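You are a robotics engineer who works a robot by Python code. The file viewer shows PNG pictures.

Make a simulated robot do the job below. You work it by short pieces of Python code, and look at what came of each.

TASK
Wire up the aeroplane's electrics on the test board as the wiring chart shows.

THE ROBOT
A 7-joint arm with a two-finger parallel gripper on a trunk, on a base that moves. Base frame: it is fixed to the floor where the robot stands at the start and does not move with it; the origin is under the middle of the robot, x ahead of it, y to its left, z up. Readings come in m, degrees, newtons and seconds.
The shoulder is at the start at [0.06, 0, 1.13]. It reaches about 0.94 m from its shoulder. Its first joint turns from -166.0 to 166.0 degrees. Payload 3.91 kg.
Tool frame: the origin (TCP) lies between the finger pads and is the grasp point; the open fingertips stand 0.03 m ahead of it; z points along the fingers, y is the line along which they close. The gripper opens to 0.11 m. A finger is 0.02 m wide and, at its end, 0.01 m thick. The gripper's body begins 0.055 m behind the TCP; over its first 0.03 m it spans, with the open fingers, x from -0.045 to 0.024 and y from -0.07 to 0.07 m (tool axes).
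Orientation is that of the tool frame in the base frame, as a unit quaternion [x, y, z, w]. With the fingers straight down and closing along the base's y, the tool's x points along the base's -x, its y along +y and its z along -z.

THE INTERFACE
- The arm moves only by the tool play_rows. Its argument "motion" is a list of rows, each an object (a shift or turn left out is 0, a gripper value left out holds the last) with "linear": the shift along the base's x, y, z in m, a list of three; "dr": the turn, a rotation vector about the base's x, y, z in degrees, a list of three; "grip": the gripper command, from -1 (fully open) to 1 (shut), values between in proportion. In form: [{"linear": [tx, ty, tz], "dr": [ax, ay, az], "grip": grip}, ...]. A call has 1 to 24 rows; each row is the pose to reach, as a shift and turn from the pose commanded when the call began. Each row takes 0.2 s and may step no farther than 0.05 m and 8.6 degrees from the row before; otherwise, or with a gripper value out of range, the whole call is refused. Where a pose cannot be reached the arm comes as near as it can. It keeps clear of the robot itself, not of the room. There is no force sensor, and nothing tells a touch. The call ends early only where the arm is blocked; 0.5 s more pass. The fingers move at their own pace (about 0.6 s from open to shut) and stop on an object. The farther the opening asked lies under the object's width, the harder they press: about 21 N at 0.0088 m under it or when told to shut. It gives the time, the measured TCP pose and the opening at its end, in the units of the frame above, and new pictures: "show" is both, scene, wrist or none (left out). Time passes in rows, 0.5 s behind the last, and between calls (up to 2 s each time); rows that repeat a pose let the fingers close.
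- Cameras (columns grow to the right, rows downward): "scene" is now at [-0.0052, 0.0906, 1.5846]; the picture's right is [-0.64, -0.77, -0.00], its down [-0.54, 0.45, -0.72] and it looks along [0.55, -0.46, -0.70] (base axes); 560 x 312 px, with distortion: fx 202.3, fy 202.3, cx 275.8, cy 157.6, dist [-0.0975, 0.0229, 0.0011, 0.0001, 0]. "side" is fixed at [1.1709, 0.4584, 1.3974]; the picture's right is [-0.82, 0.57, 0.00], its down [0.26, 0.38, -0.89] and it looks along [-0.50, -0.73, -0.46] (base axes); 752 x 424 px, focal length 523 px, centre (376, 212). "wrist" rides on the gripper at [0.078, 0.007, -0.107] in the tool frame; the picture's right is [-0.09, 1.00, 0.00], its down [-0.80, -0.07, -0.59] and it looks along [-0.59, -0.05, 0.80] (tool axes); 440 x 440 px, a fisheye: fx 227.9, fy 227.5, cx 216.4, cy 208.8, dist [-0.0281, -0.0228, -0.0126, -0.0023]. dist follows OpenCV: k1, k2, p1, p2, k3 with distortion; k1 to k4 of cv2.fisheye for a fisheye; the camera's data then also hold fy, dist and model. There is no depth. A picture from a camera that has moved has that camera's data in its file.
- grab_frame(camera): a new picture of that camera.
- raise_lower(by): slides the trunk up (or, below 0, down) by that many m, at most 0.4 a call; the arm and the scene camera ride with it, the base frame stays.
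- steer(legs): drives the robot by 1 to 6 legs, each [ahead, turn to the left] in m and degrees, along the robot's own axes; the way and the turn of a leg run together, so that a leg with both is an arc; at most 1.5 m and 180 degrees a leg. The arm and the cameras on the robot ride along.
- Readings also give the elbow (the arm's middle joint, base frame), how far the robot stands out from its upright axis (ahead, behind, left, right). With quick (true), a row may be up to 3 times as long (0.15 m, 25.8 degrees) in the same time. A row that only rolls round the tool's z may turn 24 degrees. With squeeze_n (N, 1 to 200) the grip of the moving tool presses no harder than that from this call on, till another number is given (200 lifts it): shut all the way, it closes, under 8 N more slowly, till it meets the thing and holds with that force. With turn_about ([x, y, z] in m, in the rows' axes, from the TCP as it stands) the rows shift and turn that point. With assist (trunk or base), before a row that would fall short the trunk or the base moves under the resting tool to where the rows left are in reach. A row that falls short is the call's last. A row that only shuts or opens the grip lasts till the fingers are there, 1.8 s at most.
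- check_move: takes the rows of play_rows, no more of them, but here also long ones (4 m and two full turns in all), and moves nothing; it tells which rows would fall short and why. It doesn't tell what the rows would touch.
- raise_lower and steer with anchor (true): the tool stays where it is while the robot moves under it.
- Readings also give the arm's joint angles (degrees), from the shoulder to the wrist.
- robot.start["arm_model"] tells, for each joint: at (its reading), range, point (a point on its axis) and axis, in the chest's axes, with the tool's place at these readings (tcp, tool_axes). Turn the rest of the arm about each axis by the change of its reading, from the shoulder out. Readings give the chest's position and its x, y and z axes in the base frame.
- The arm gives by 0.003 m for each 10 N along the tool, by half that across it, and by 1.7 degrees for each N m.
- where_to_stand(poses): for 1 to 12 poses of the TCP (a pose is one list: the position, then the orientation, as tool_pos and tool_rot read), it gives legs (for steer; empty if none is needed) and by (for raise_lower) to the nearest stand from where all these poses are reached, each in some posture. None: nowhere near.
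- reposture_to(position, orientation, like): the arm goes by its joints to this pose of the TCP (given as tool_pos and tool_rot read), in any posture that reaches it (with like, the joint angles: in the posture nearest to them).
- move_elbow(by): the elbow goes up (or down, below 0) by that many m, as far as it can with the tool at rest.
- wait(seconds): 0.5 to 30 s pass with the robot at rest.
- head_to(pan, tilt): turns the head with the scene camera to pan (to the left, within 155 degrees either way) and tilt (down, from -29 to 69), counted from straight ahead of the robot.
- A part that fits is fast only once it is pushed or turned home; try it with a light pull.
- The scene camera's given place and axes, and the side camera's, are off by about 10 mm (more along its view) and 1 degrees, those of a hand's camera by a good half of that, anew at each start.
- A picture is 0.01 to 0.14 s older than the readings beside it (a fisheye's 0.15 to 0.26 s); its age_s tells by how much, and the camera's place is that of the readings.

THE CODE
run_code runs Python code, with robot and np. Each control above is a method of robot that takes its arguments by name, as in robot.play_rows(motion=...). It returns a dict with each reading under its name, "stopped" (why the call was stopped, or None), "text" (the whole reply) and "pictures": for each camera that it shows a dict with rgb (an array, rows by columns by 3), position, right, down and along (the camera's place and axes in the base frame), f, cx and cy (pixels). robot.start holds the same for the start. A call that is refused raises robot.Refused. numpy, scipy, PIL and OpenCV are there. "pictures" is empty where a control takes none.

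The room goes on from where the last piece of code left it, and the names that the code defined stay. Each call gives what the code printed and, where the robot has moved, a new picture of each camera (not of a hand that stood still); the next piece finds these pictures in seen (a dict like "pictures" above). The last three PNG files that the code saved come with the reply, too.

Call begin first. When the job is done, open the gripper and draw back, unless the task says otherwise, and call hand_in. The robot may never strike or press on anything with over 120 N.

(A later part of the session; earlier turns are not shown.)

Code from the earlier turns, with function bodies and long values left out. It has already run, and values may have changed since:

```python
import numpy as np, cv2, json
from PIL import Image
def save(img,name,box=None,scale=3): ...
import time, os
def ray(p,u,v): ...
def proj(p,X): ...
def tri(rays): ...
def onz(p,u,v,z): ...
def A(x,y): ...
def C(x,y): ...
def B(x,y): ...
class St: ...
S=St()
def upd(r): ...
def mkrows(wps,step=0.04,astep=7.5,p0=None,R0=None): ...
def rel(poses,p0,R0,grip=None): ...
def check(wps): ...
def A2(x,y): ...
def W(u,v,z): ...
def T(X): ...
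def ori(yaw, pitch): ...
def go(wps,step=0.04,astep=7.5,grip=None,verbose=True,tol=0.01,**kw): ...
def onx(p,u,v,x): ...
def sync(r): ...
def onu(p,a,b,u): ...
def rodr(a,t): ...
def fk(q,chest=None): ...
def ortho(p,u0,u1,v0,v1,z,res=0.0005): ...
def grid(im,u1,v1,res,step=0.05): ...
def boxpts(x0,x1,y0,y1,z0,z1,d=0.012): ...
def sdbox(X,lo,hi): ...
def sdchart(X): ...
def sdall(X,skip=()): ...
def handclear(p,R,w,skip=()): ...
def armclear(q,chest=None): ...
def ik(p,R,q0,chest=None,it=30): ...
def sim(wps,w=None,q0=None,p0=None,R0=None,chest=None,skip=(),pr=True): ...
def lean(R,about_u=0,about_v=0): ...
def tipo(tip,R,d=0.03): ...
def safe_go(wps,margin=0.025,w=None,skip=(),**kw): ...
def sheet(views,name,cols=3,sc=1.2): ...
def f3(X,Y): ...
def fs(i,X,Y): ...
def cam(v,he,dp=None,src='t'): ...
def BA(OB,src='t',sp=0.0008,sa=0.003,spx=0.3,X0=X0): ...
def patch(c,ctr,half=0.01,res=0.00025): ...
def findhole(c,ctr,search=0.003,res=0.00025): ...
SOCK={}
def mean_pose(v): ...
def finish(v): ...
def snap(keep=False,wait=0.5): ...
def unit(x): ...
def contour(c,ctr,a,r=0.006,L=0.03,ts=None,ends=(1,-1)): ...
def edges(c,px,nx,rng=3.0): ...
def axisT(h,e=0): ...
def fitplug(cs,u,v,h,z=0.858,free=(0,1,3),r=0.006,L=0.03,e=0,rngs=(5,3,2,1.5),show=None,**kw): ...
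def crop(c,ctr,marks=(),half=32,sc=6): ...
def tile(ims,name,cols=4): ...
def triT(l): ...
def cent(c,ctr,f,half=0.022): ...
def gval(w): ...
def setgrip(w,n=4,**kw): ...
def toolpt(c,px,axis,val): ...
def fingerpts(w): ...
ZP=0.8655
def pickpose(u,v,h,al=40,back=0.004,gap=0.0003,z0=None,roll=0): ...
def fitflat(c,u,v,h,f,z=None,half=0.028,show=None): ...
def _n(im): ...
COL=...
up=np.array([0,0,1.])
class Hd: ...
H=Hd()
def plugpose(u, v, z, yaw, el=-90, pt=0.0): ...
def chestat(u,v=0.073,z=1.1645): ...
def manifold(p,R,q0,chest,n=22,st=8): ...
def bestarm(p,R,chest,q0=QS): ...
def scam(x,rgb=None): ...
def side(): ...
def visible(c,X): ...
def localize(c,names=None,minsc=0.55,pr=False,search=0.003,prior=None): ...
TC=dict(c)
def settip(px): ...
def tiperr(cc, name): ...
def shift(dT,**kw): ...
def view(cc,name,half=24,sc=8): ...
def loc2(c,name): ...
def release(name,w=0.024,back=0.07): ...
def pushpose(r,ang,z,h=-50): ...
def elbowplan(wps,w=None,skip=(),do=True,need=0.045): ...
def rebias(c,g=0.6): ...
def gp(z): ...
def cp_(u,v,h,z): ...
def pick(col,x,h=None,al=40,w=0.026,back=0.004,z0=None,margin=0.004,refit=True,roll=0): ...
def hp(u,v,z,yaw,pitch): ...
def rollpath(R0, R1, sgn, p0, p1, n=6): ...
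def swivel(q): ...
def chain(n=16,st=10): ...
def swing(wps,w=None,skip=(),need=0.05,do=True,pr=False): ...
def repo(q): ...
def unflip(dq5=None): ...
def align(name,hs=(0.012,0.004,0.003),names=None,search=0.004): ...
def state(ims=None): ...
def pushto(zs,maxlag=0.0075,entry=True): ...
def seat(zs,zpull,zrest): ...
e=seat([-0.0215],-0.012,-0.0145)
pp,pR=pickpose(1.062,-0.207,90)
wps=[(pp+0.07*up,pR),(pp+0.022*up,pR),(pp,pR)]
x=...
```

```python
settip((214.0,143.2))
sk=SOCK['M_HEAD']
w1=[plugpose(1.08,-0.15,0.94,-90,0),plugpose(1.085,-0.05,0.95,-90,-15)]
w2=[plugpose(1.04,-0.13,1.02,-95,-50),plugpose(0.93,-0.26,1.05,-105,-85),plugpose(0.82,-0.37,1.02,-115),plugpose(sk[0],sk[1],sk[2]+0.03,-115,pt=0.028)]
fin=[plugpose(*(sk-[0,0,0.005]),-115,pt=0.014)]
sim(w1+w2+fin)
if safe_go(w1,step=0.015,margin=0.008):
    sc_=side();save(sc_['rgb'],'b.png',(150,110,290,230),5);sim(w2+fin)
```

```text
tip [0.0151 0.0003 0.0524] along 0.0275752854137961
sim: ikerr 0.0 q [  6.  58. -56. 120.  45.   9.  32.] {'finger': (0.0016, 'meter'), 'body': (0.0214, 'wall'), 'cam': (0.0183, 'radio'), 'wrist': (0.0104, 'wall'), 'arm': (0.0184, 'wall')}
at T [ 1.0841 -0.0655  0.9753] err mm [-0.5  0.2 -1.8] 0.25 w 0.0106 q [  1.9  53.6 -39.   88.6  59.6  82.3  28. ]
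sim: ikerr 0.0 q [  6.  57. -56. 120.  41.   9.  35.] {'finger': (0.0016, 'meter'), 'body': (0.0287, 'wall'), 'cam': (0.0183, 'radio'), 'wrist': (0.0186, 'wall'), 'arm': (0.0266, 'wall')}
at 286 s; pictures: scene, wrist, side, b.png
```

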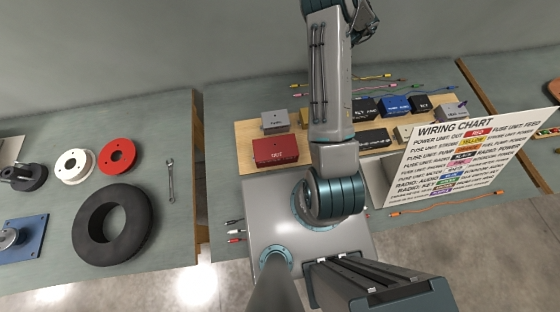

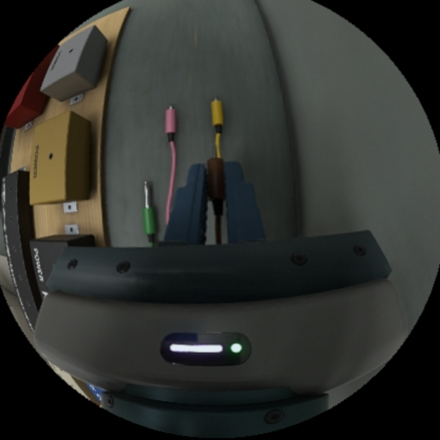

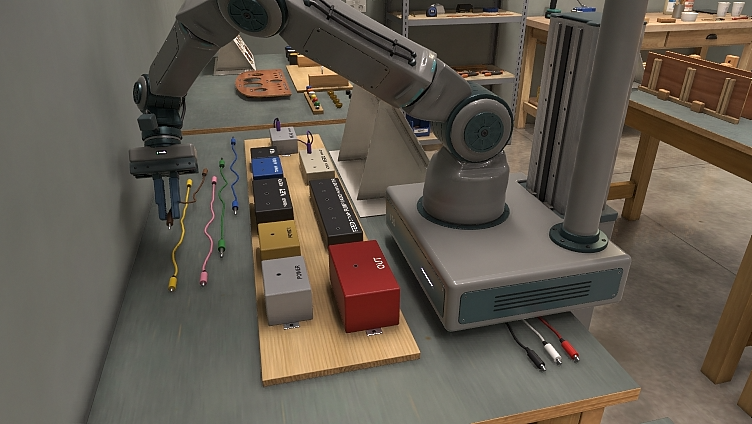

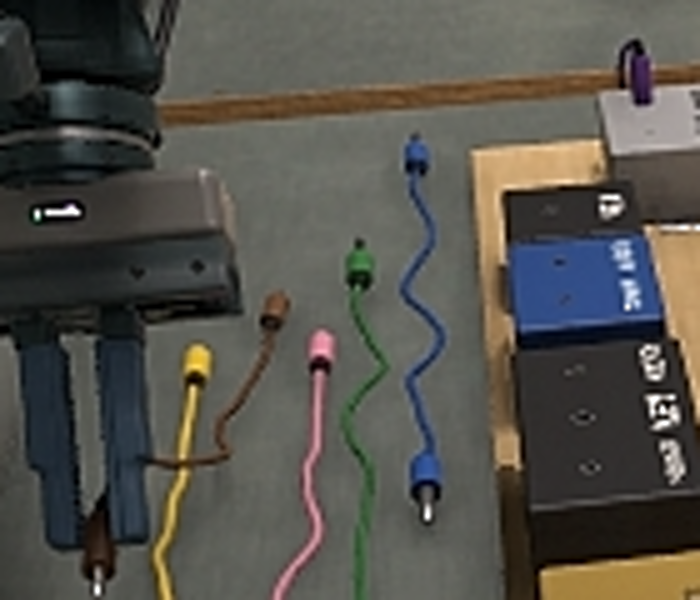

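```python
print('plug2',T(onz(sc_,150+275/5-.4,110+310/5-.4,ZP)))
w2=[plugpose(1.04,-0.13,1.02,-95,-50),plugpose(0.93,-0.26,1.06,-105,-85),plugpose(0.82,-0.38,1.03,-110),plugpose(sk[0],sk[1],sk[2]+0.03,-110,pt=0.028)]
fin=[plugpose(*(sk-[0,0,0.005]),-110,pt=0.014)];sim(w2+fin)
if safe_go(w2,step=0.015,astep=5,margin=0.012):
    c=snap();cc=localize(c,pr=True);print(tiperr(cc,'M_HEAD'))
    tile([crop(cc,np.array([214,135]),[proj(cc,W(*sk)),proj(TC,H.tip)],half=48,sc=6)],'a.png')
```

```text
plug2 [ 1.0521 -0.4794  0.8655]
sim: ikerr 0.0 q [  9.  53. -51. 123.  39.   2.  31.] {'finger': (0.0016, 'meter'), 'body': (0.0287, 'wall'), 'cam': (0.0183, 'radio'), 'wrist': (0.0186, 'wall'), 'arm': (0.0266, 'wall')}
at T [ 0.7874 -0.3705  0.9873] err mm [-1.2  0.4  0.1] 0.32 w 0.0106 q [  3.9  48.9 -59.7 123.1  37.4   8.3  29.1]
loc [('M_POW', 0.98), ('M_HEAD', 0.98), ('T_KEY', 0.81)] d mm [ 0.24  0.16 -0.01] res px 0.16
[-0.0003  0.0001  0.031 ]
at 294 s; pictures: scene, wrist, side, a.png
```

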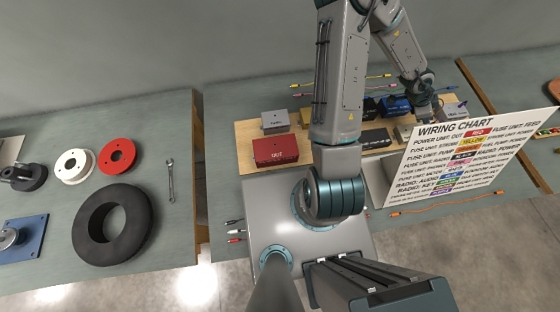

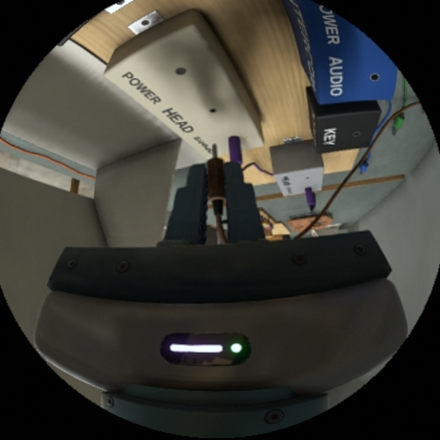

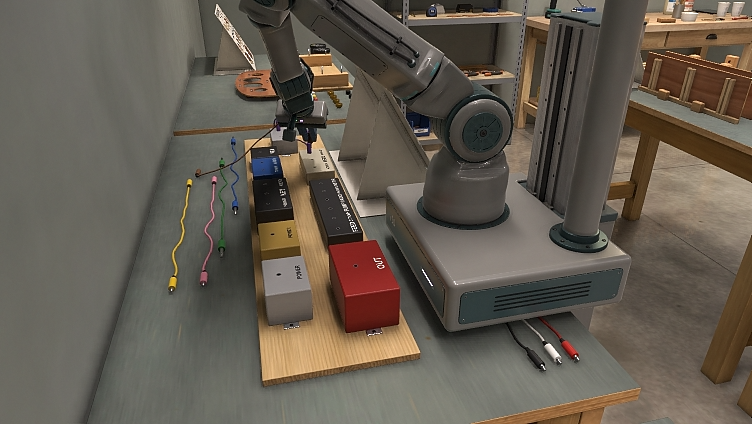

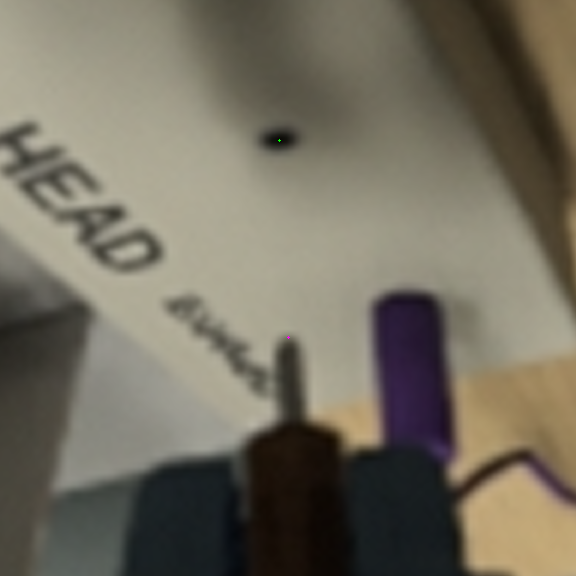

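```python
NM=['M_POW','M_HEAD','T_KEY','I_AUD']
e=align('M_HEAD',names=NM)
if np.hypot(e[0],e[1])<0.0009: e,cm=pushto([0.0005,-0.002,-0.0045,-0.008])
```

```text
loc [('M_POW', 0.98), ('M_HEAD', 0.97), ('T_KEY', 0.79)] d mm [0.29 0.15 0.04] res px 0.17
  err mm [-0.21  0.11 31.04] True
loc [('M_POW', 0.98), ('M_HEAD', 0.98), ('T_KEY', 0.69)] d mm [ 0.92  0.01 -0.04] res px 0.05
  err mm [-0.32  0.11 11.3 ] True
loc [('M_POW', 0.97), ('M_HEAD', 0.96), ('T_KEY', 0.64)] d mm [-0.26  0.34 -0.43] res px 0.2
  err mm [ 0.01 -0.32  4.61] True
loc [('M_POW', 0.97), ('M_HEAD', 0.89)] d mm [-0.29  0.05  0.55] res px 0.1
  final err mm [0.04 0.01 3.32] True axis [ 0.0031 -0.0016 -1.    ]
  cmd [0.  0.  0.5] true [0.1 0.1 0.4] lag -0.1 w 0.0106 n 2
  cmd [ 0.  0. -2.] true [-0.2 -0.6 -2.1] lag -0.1 w 0.0106 n 2
  cmd [ 0.   0.  -4.5] true [-0.6 -1.1 -2.9] lag 1.6 w 0.0106 n 2
  cmd [ 0.  0. -8.] true [-2.2 -2.3 -8.4] lag -0.4 w 0.0106 n 2
at 305 s; pictures: scene, wrist, side, a.png, b.png
```

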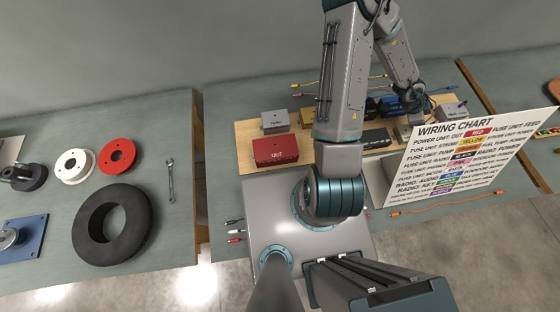

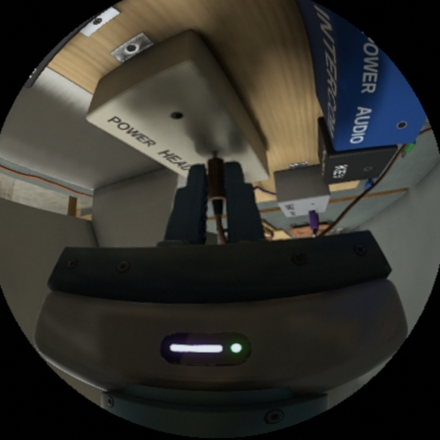

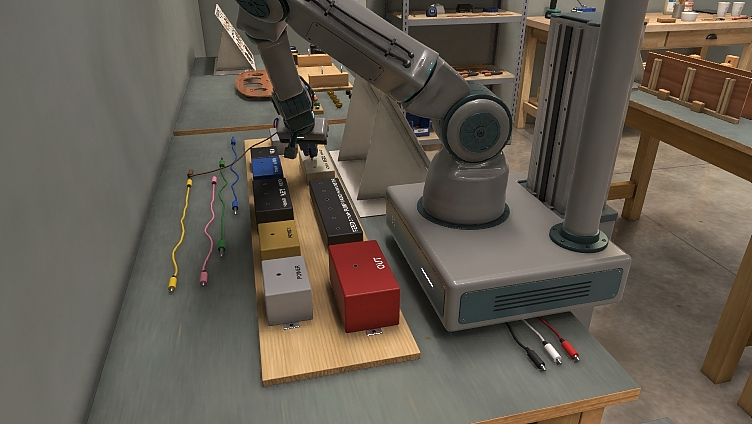

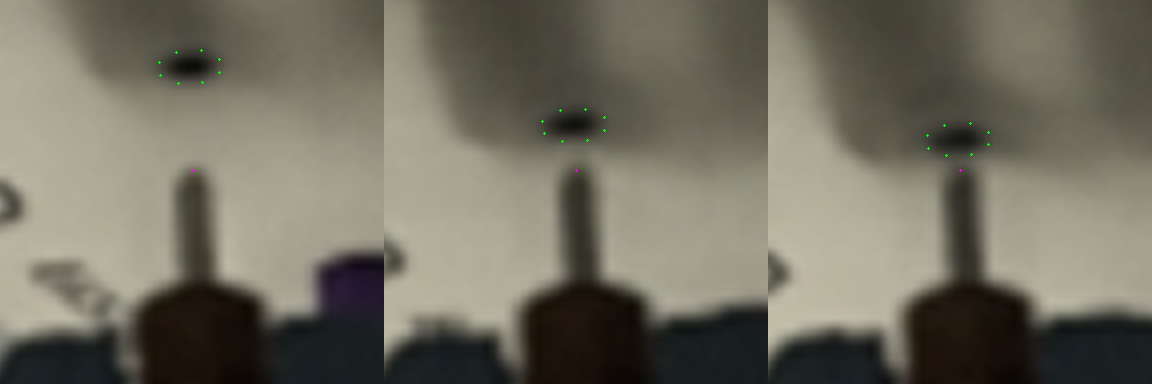

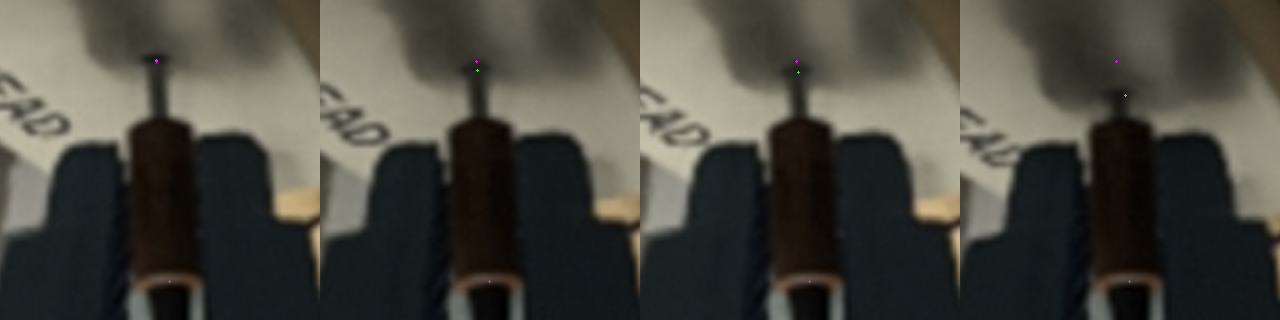

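```python
def home(zs,zpull,zrest,need):
    e,cm=pushto(list(zs),entry=False,maxlag=0.0095);os.replace('b.png','b1.png')
    if e[2]>need: print('NOT HOME');return False
    pushto([zpull,zrest],entry=False);os.remove('b.png');return True
ok=home([-0.012,-0.016,-0.0185,-0.020,-0.0215],-0.012,-0.0145,-0.013)
```

```text
cmd [  0.   0. -12.] true [-0.7 -1.2 -9.7] lag 2.3 w 0.0106 n 1
  cmd [  0.   0. -16.] true [ -1.1  -2.2 -13.6] lag 2.4 w 0.0106 n 1
  cmd [  0.    0.  -18.5] true [ -1.1  -2.2 -15.7] lag 2.8 w 0.0106 n 1
  cmd [  0.   0. -20.] true [  0.6  -0.5 -14.7] lag 5.3 w 0.0106 n 2
  cmd [  0.    0.  -21.5] true [ -0.4  -1.2 -15.1] lag 6.4 w 0.0106 n 1
  cmd [  0.   0. -12.] true [ -0.2  -0.7 -14.8] lag -2.8 w 0.0106 n 1
  cmd [  0.    0.  -14.5] true [ -0.6  -1.3 -15.3] lag -0.8 w 0.0106 n 1
at 313 s; pictures: scene, wrist, side, b1.png
```

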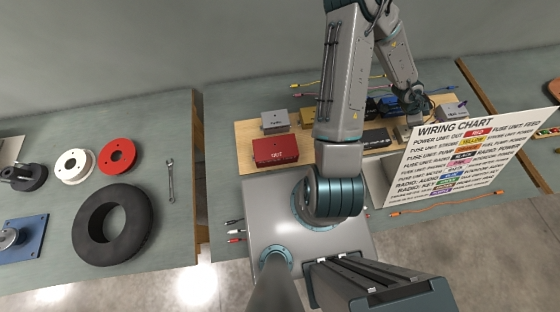

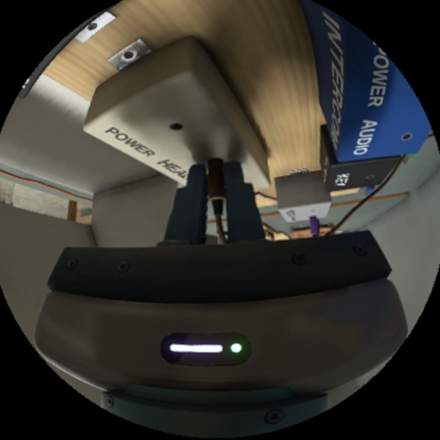

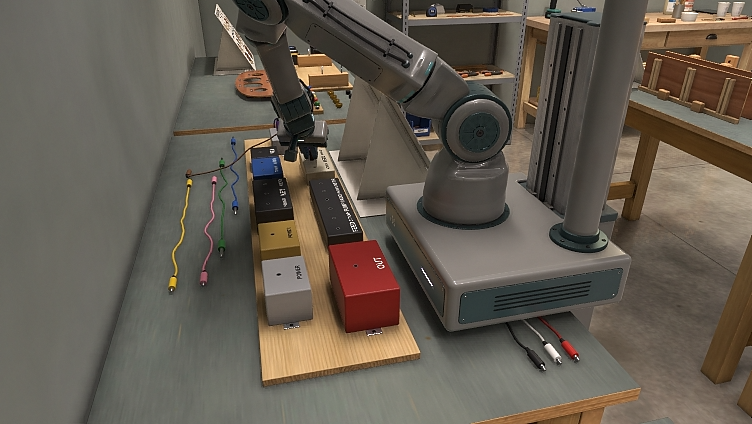

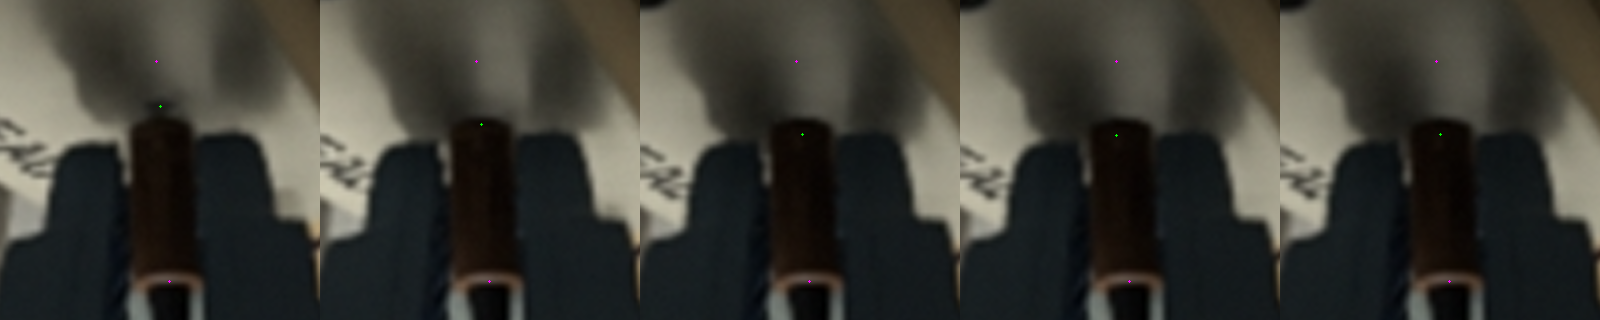

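```python
def setswivel(tg,tol=8):
    if abs(swivel(S.q)-tg)<tol: return
    C_=chain();k=min(C_,key=lambda k:abs(swivel(C_[k])-tg));p_,R_=S.cp.copy(),S.cR
    if k==0: return
    for j in list(range(0,k,2*int(np.sign(k))))[1:]+[k]:
        r=upd(robot.reposture_to(position=[float(a) for a in p_],orientation=[float(a) for a in R_.as_quat()],like=[float(a) for a in C_[j]]))
        if r['stopped'] or np.abs(S.q-C_[j]).max()>20: print('!!',r['stopped'],S.q,C_[j]);break
    print('swivel',round(swivel(S.q)),S.q)
release('M_HEAD')
safe_go([(W(0.86,-0.30,1.12),ori(-105,35)),(W(1.0,-0.40,1.05),ori(-90,20))],step=0.03);setswivel(65)
c=snap();rebias(c)
Image.fromarray(grid(ortho(c,0.92,1.17,-0.60,-0.34,ZP,0.0004),1.17,-0.34,0.0004,0.02)).save('b.png')
```

```text
at T [ 0.9993 -0.4002  1.0522] err mm [-0.7 -0.2  2.2] 0.14 w 0.0241 q [ 11.2  53.1 -56.   82.   37.6  49.9  21.4]
swivel 62 [  5.4  64.3 -74.   81.9  58.1  59.8  10.6]
at 321 s; pictures: scene, wrist, side, b.png
```

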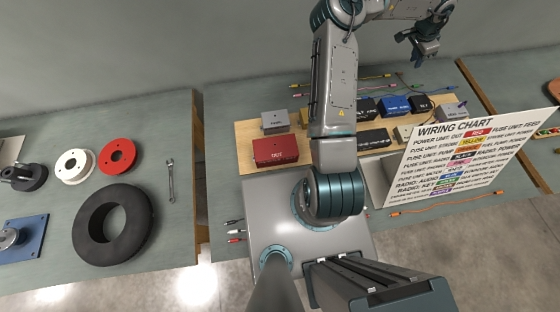

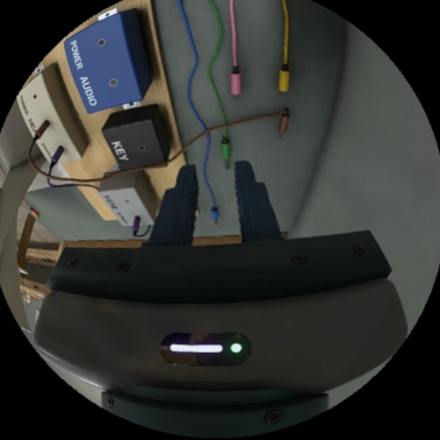

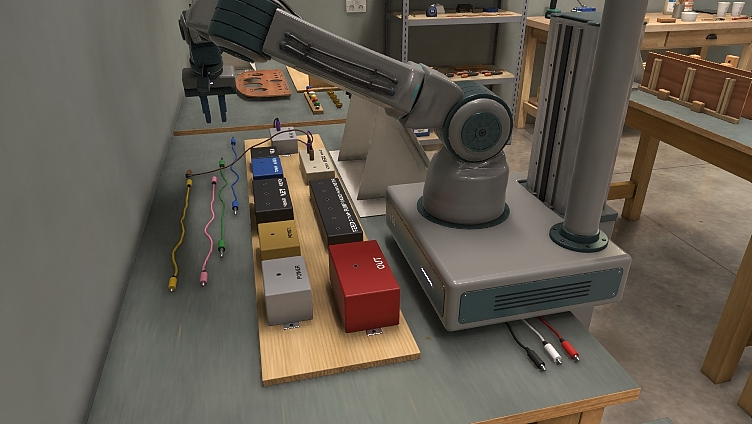

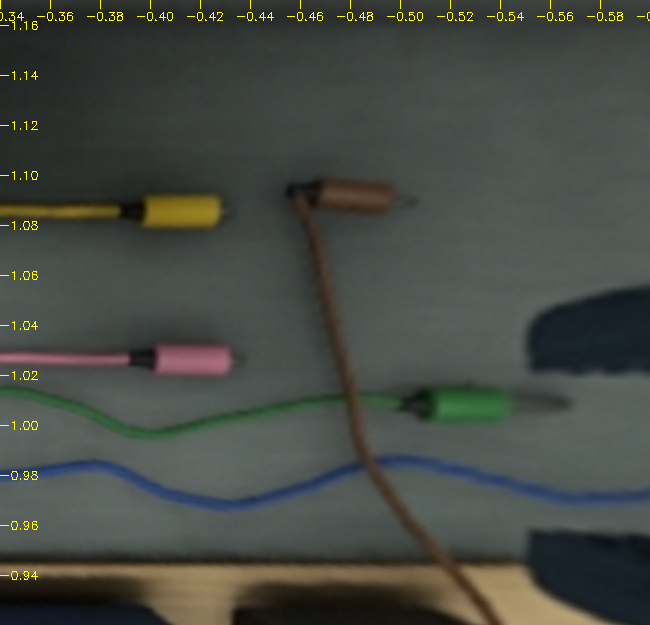

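```python
x,sc=fitflat(c,1.092,-0.482,-95,COL['brown']);print(x,sc)
pp,pR=pickpose(x[0],x[1],-80,back=0.003)
H.c=np.array([0,0,0.03])
rp=rollpath(S.cR,pR,+1,T(S.cp+S.cR.apply(H.c)),(1.01,-0.45,1.04))
wps=rp+[(pp+0.07*up,pR),(pp+0.022*up,pR),(pp,pR)]
sim(wps)
if safe_go(rp,step=0.03,margin=0.02):
    setswivel(60);sim(wps[6:])
    if safe_go(wps[6:7],step=0.03,margin=0.015): pick('brown',x,h=-80,w=0.027,back=0.003)
```

```text
[  1.0915  -0.482  -93.5   ] 0.63
sim: ikerr 0.0324 q [  5.  84. -64.  76.  86.  15. 172.] {'finger': (0.0003, 'table'), 'body': (0.0234, 'wall'), 'cam': (0.0581, 'wall'), 'wrist': (0.0342, 'wall'), 'arm': (0.0482, 'wall')}
at T [ 1.006  -0.4262  1.0606] err mm [0.  1.2 1.3] 0.33 w 0.0241 q [ -6.   78.6 -87.8  97.   91.5  37.8 163.5]
swivel 61 [ -3.5  65.1 -73.4  97.1  77.1  22.7 166. ]
sim: ikerr 0.0357 q [  5.  84. -64.  76.  86.  15. 171.] {'finger': (0.0003, 'table'), 'body': (0.0234, 'wall'), 'cam': (0.0614, 'wall'), 'wrist': (0.0342, 'wall'), 'arm': (0.0484, 'wall')}
NOT GOING 0.0357 [  2.  80. -71.  79.  85.  22. 171.] {'finger': (0.0469, 'wall'), 'body': (0.0234, 'wall'), 'cam': (0.0614, 'wall'), 'wrist': (0.0342, 'wall'), 'arm': (0.0486, 'wall')}
at 328 s; pictures: scene, wrist, side
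```

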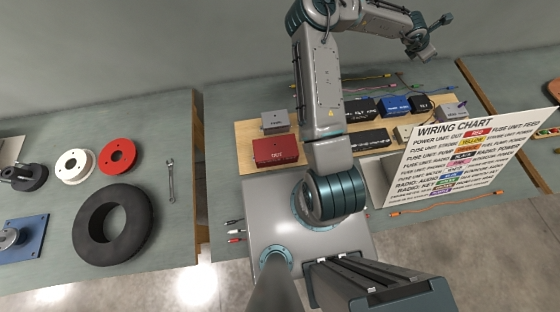

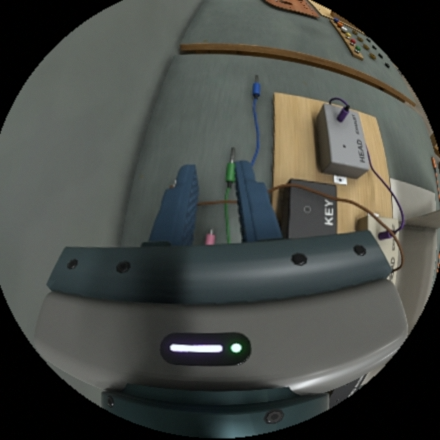

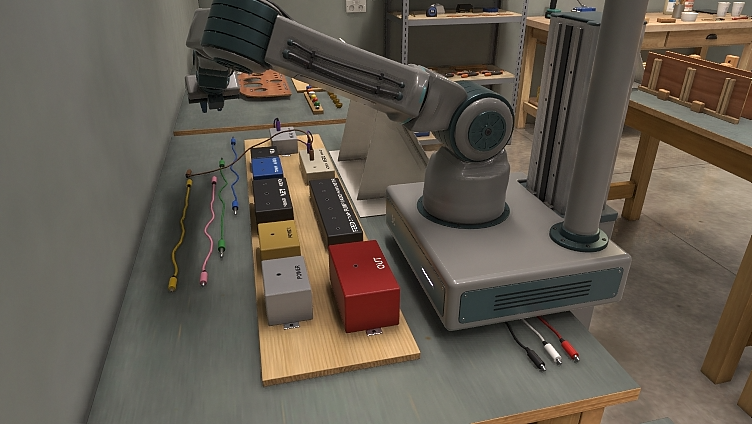

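```python
b=swing(wps[6:],need=0.035,pr=True)
if safe_go(wps[6:7],step=0.03,margin=0.015): pick('brown',x,h=-80,w=0.027,back=0.003)
```

```text
-1 55 0.0352 (0.0483, 'wall') [  5.  84. -64.  76.  86.  15. 171.]
0 61 0.0357 (0.0484, 'wall') [  5.  84. -64.  76.  86.  15. 171.]
2 73 0.0346 (0.0497, 'wall') [  6.  82. -61.  77.  86.  13. 169.]
4 88 0.0369 (0.0494, 'wall') [  6.  82. -61.  77.  86.  13. 169.]
6 102 0.034 (0.0482, 'wall') [  5.  84. -64.  76.  86.  15. 172.]
8 116 0.036 (0.0485, 'wall') [  5.  84. -64.  76.  86.  15. 171.]
swivel 61 (0.0484, 'wall') -> 102 (0.0482, 'wall') [  5.  84. -64.  76.  86.  15. 172.]
now swivel 88 [ -5.9  85.  -92.9  97.2  97.   43.7 163.8] [-0.8 -0.4  1.2]
NOT GOING 0.0331 [  2.  80. -70.  79.  87.  21. 169.] {'finger': (0.0469, 'wall'), 'body': (0.0234, 'wall'), 'cam': (0.0614, 'wall'), 'wrist': (0.0342, 'wall'), 'arm': (0.0511, 'wall')}
at 331 s; pictures: scene, wrist, side
```

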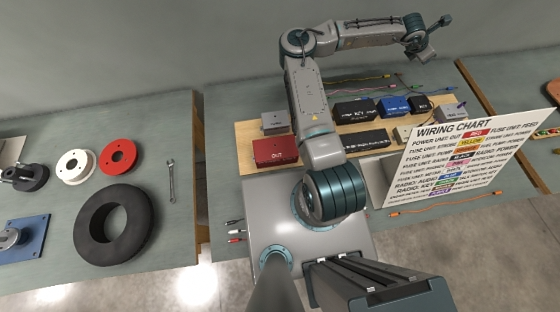

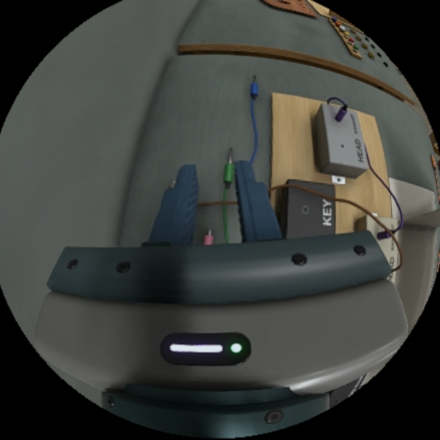

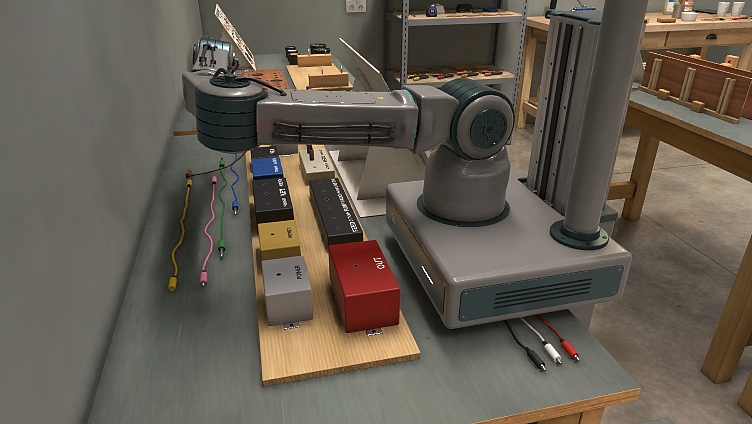

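```python
for h in (-78,-75,-72,-69,-66):
    pp,pR=pickpose(x[0],x[1],h,back=0.003);print(h,end=' ');sim([(S.cp,pR),(pp+0.07*up,pR),(pp,pR)])
```

```text
-78 sim: ikerr 0.0206 q [  6.  86. -64.  76.  87.  16. 172.] {'finger': (0.0003, 'table'), 'body': (0.0254, 'wall'), 'cam': (0.0625, 'wall'), 'wrist': (0.0402, 'wall'), 'arm': (0.0529, 'wall')}
-75 sim: ikerr 0.0001 q [  3.  97. -80.  75. 100.  29. 172.] {'finger': (0.0003, 'table'), 'body': (0.0281, 'table'), 'cam': (0.064, 'wall'), 'wrist': (0.0492, 'wall'), 'arm': (0.0573, 'wall')}
-72 sim: ikerr 0.0 q [  3.  98. -82.  77. 108.  31. 164.] {'finger': (0.0003, 'table'), 'body': (0.0281, 'table'), 'cam': (0.0656, 'wall'), 'wrist': (0.0581, 'wall'), 'arm': (0.0662, 'wall')}
-69 sim: ikerr 0.0 q [  3.  97. -81.  78. 114.  32. 155.] {'finger': (0.0003, 'table'), 'body': (0.0281, 'table'), 'cam': (0.0672, 'wall'), 'wrist': (0.0626, 'table'), 'arm': (0.0712, 'radio')}
-66 sim: ikerr 0.0 q [  3.  97. -81.  79. 120.  33. 148.] {'finger': (0.0003, 'table'), 'body': (0.0281, 'table'), 'cam': (0.0688, 'wall'), 'wrist': (0.0626, 'table'), 'arm': (0.0695, 'radio')}
at 331 s; pictures: none, as the robot has not moved
```

```python
pp,pR=pickpose(x[0],x[1],-72,back=0.003)
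if safe_go([(S.cp,pR),(pp+0.07*up,pR)],step=0.03,margin=0.015): pick('brown',x,h=-72,w=0.028,back=0.003)
```

```text
at T [ 1.0855 -0.4639  0.9596] err mm [ 0.1 -0.5  2.4] 0.39 w 0.0241 q [  2.3  91.1 -84.1  79.  101.5  35.2 164.7]
fit [  1.0915  -0.4815 -95.    ] 0.68
at pick: off [1.1 0.3 0.3]
width 0.0111
in hand [-0.0037 -0.0002  0.0299] heading off 0.0 0.68
tip px [[214.281  144.7611]]
at 342 s; pictures: scene, wrist, side, a.png
```

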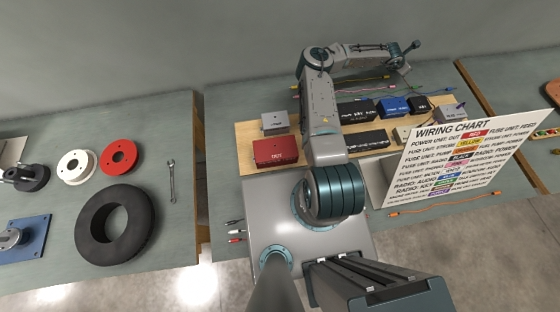

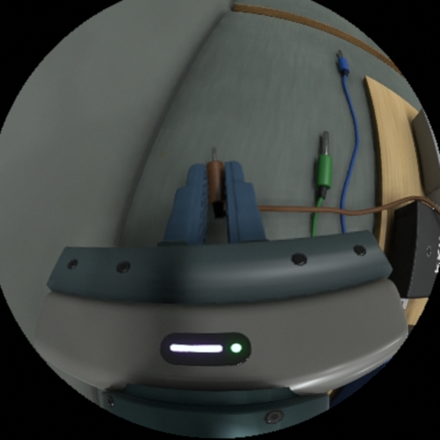

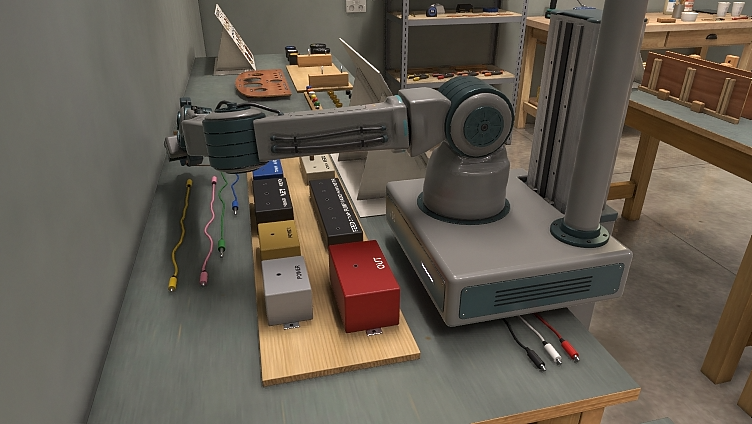

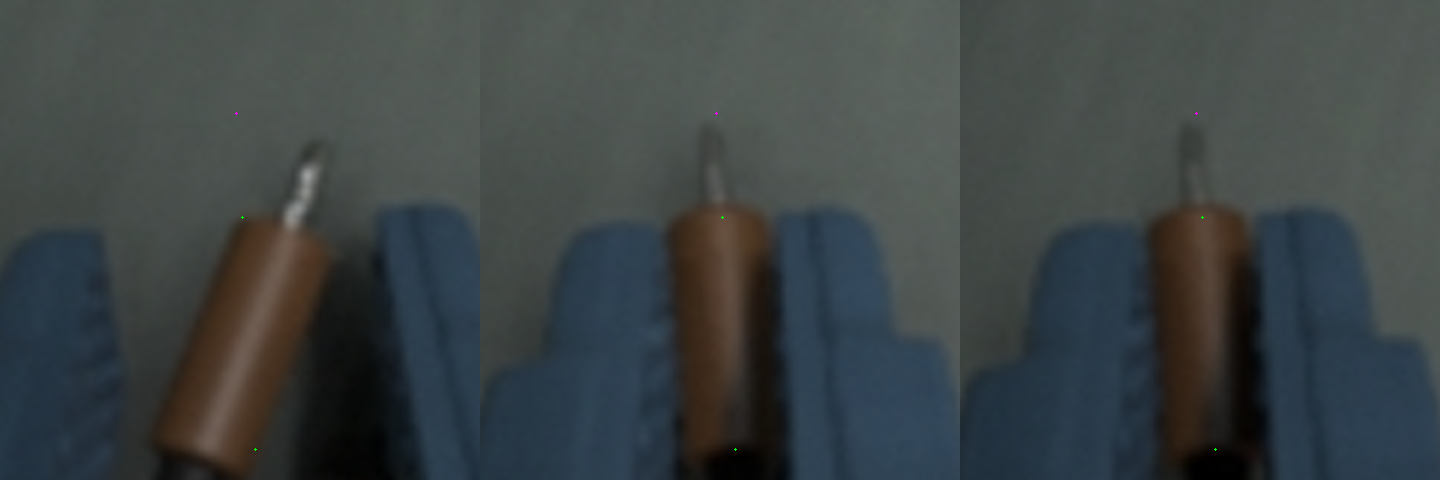

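```python
settip((213.5,146.0))
sk=SOCK['B_HEAD']
a0=hp(1.02,-0.48,1.03,112,-45)
rp=rollpath(a0[1],ori(-105,40),-1,(1.02,-0.48,1.03),(0.90,-0.52,1.12))
w2=[plugpose(0.82,-0.56,1.12,-108),plugpose(0.80,-0.56,1.03,-108),plugpose(sk[0],sk[1],sk[2]+0.03,-105,pt=0.028)]
fin=[plugpose(*(sk-[0,0,0.004]),-105,pt=0.014)]
sim([a0]+rp);sim([a0]+rp+w2+fin)
if safe_go([a0]+rp[:3],step=0.02,astep=6,margin=0.02):
    setswivel(75)
    if safe_go(rp[3:],step=0.02,astep=6,margin=0.02):
        b=swing(w2+fin,need=0.045);sim(w2+fin)
```

```text
tip [ 0.0136 -0.0002  0.0505] along 0.027015741213855096
sim: ikerr 0.0002 q [ 10.  77. -98.  82.  70.  60.  13.] {'finger': (0.0496, 'table'), 'body': (0.0421, 'wall'), 'cam': (0.0754, 'wall'), 'wrist': (0.0693, 'wall'), 'arm': (0.0774, 'wall')}
sim: ikerr 0.0002 q [ 17.  89. -83.  86.  85.  43.   4.] {'finger': (0.0007, 'probe'), 'body': (0.0421, 'wall'), 'cam': (0.0346, 'intercom'), 'wrist': (0.0693, 'wall'), 'arm': (0.0773, 'chart')}
at T [ 0.9617 -0.4808  1.0981] err mm [-0.5 -0.9  0.8] 0.26 w 0.011 q [  5.3  80.4 -95.9  87.9  87.   55.4  81.2]
swivel 71 [  5.4  68.8 -83.2  87.7  73.4  43.6  83.5]
at T [ 0.9045 -0.4994  1.141 ] err mm [-0.9 -0.9  0.5] 0.22 w 0.011 q [ 10.4  63.  -80.7  81.7  47.6  47.6  22.4]
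elbow ok (0.065, 'chart') [ 22.  73. -63.  86.  60.  26.  13.]
sim: ikerr 0.0 q [ 22.  73. -63.  86.  60.  26.  13.] {'finger': (0.0007, 'probe'), 'body': (0.0463, 'plug M_EXH'), 'cam': (0.0346, 'intercom'), 'wrist': (0.0818, 'plug M_EXH'), 'arm': (0.065, 'chart')}
at 352 s; pictures: scene, wrist, side
```

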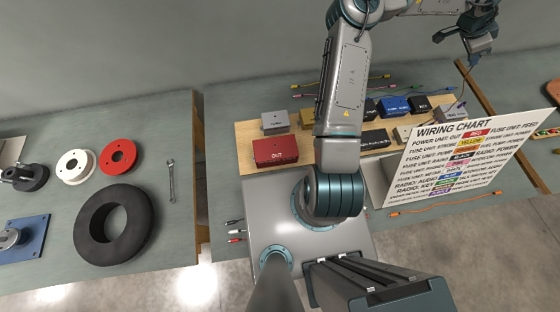

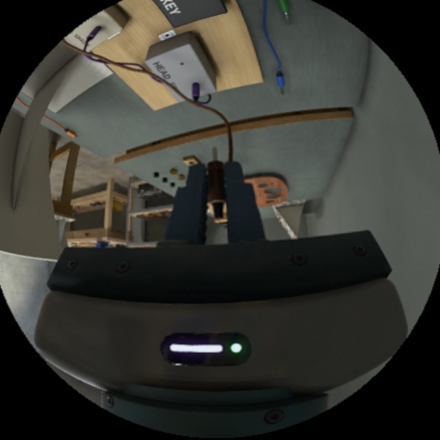

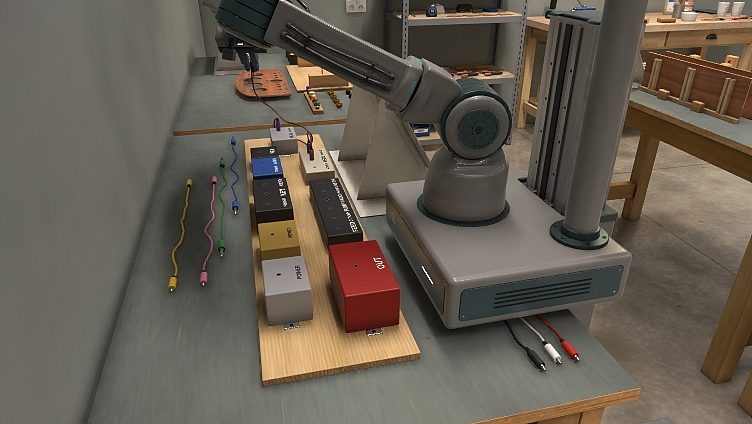

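```python
if safe_go(w2,step=0.015,astep=5,margin=0.015):
    c=snap();cc=localize(c,pr=True);print(tiperr(cc,'B_HEAD'))
    tile([crop(cc,np.array([214,130]),[proj(cc,W(*sk)),proj(TC,H.tip)],half=64,sc=5)],'a.png')
```

```text
at T [ 0.8498 -0.5453  0.9944] err mm [-1.2  0.5 -1.3] 0.33 w 0.011 q [ 20.2  70.1 -67.8  86.1  59.2  31.3  12.3]
loc [('B_HEAD', 0.98)] d mm [ 0.77 -0.23  0.02] res px 0.06
[-0.0008 -0.0004  0.0304]
at 356 s; pictures: scene, wrist, side, a.png
```

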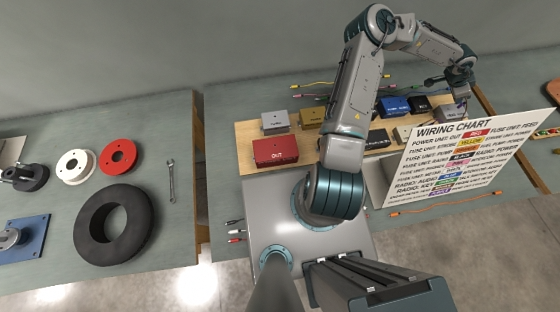

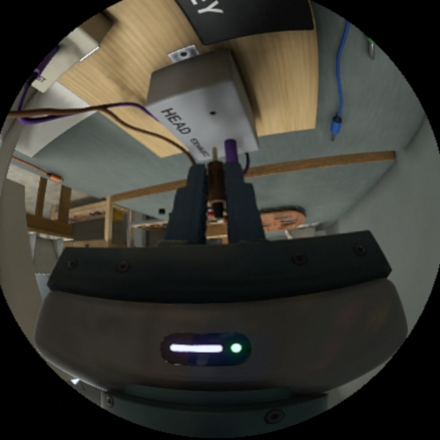

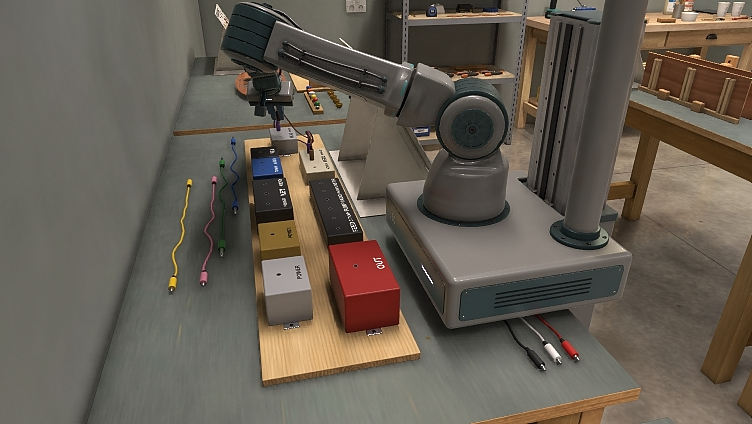

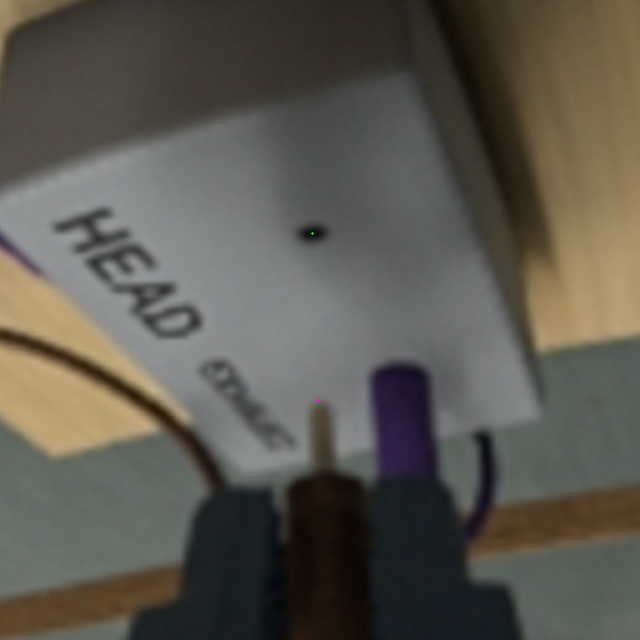

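```python
settip((213.9,146.2))
e=align('B_HEAD')
if np.hypot(e[0],e[1])<0.0009: e,cm=pushto([0.0005,-0.002,-0.0045,-0.008])
```

```text
tip [0.0135 0.0001 0.0504] along 0.02682309808069244
loc [('B_HEAD', 0.98)] d mm [ 0.71 -0.25  0.05] res px 0.06
  err mm [-0.63 -0.54 30.74] True
loc [('B_HEAD', 0.98)] d mm [ 0.04 -0.26  0.37] res px 0.03
  err mm [ 0.43  0.9  12.56] True
loc [('B_HEAD', 0.97)] d mm [ 0.94 -0.35  0.09] res px 0.06
  err mm [ 0.19 -0.9   3.57] True
loc [('B_HEAD', 0.95)] d mm [-0.17 -0.2   0.45] res px 0.04
  final err mm [0.44 0.35 3.46] True axis [ 0.0053  0.0031 -1.    ]
  cmd [0.  0.  0.5] true [-1.3  0.7  0.9] lag 0.4 w 0.011 n 0
  cmd [ 0.  0. -2.] true [-0.5  0.1 -2.3] lag -0.3 w 0.011 n 0
  cmd [ 0.   0.  -4.5] true [-0.1 -0.6 -3.6] lag 0.9 w 0.011 n 0
  cmd [ 0.  0. -8.] true [-1.1 -0.9 -5.3] lag 2.7 w 0.011 n 0
at 365 s; pictures: scene, wrist, side, a.png, b.png
```

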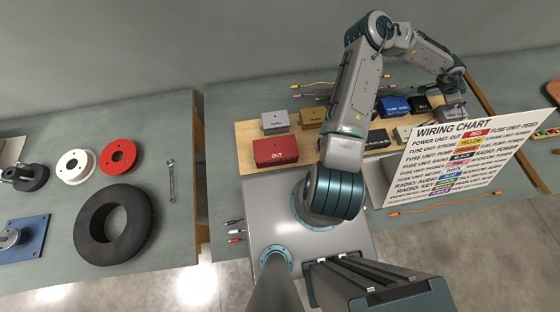

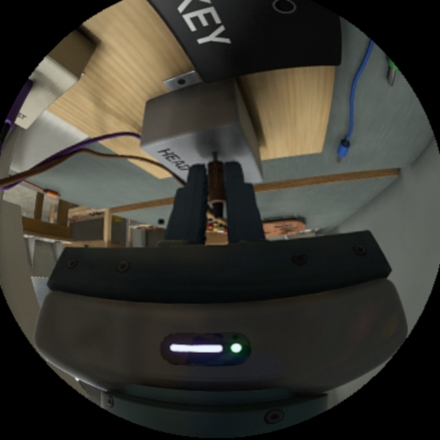

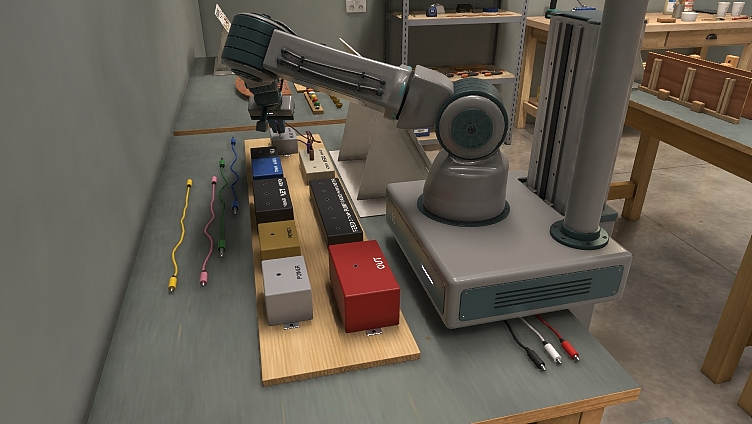

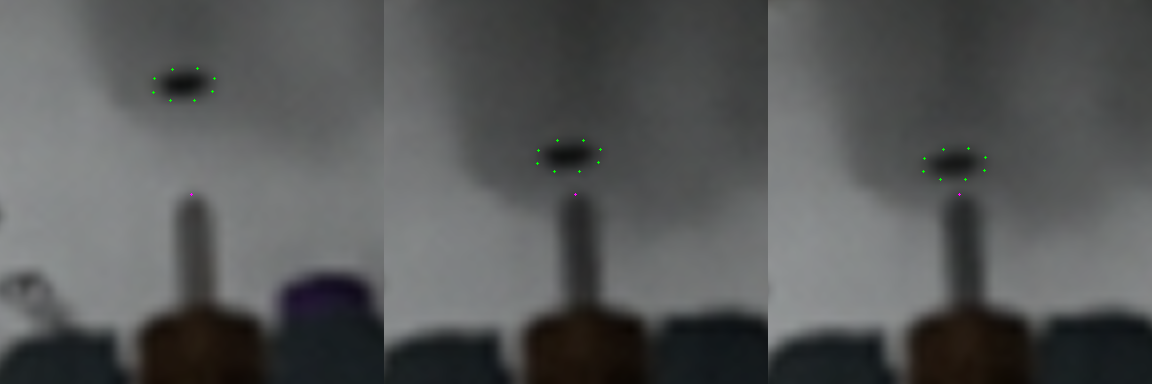

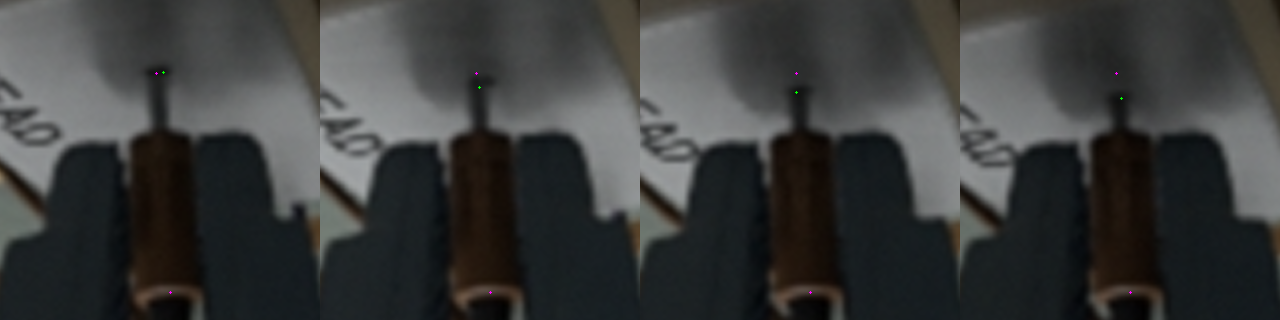

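```python
H.ref_cp=H.ref_cp+W(0.0,-0.0005,0)
ok=home([-0.012,-0.016,-0.0185,-0.020,-0.0215],-0.012,-0.0145,-0.013)
```

```text
cmd [  0.   0. -12.] true [-0.  -0.5 -8.8] lag 3.2 w 0.011 n 0
  cmd [  0.   0. -16.] true [ -0.3  -0.3 -10. ] lag 6.0 w 0.011 n 0
  cmd [  0.    0.  -18.5] true [ -0.5  -0.7 -14.4] lag 4.1 w 0.011 n 0
  cmd [  0.   0. -20.] true [  0.1  -1.3 -14.5] lag 5.5 w 0.011 n 0
  cmd [  0.    0.  -21.5] true [  0.1  -1.4 -14.6] lag 6.9 w 0.011 n 0
  cmd [  0.   0. -12.] true [ -0.5  -0.6 -14.1] lag -2.1 w 0.011 n 0
  cmd [  0.    0.  -14.5] true [ -0.5  -0.5 -14.6] lag -0.1 w 0.011 n 0
at 373 s; pictures: scene, wrist, side, b1.png
```

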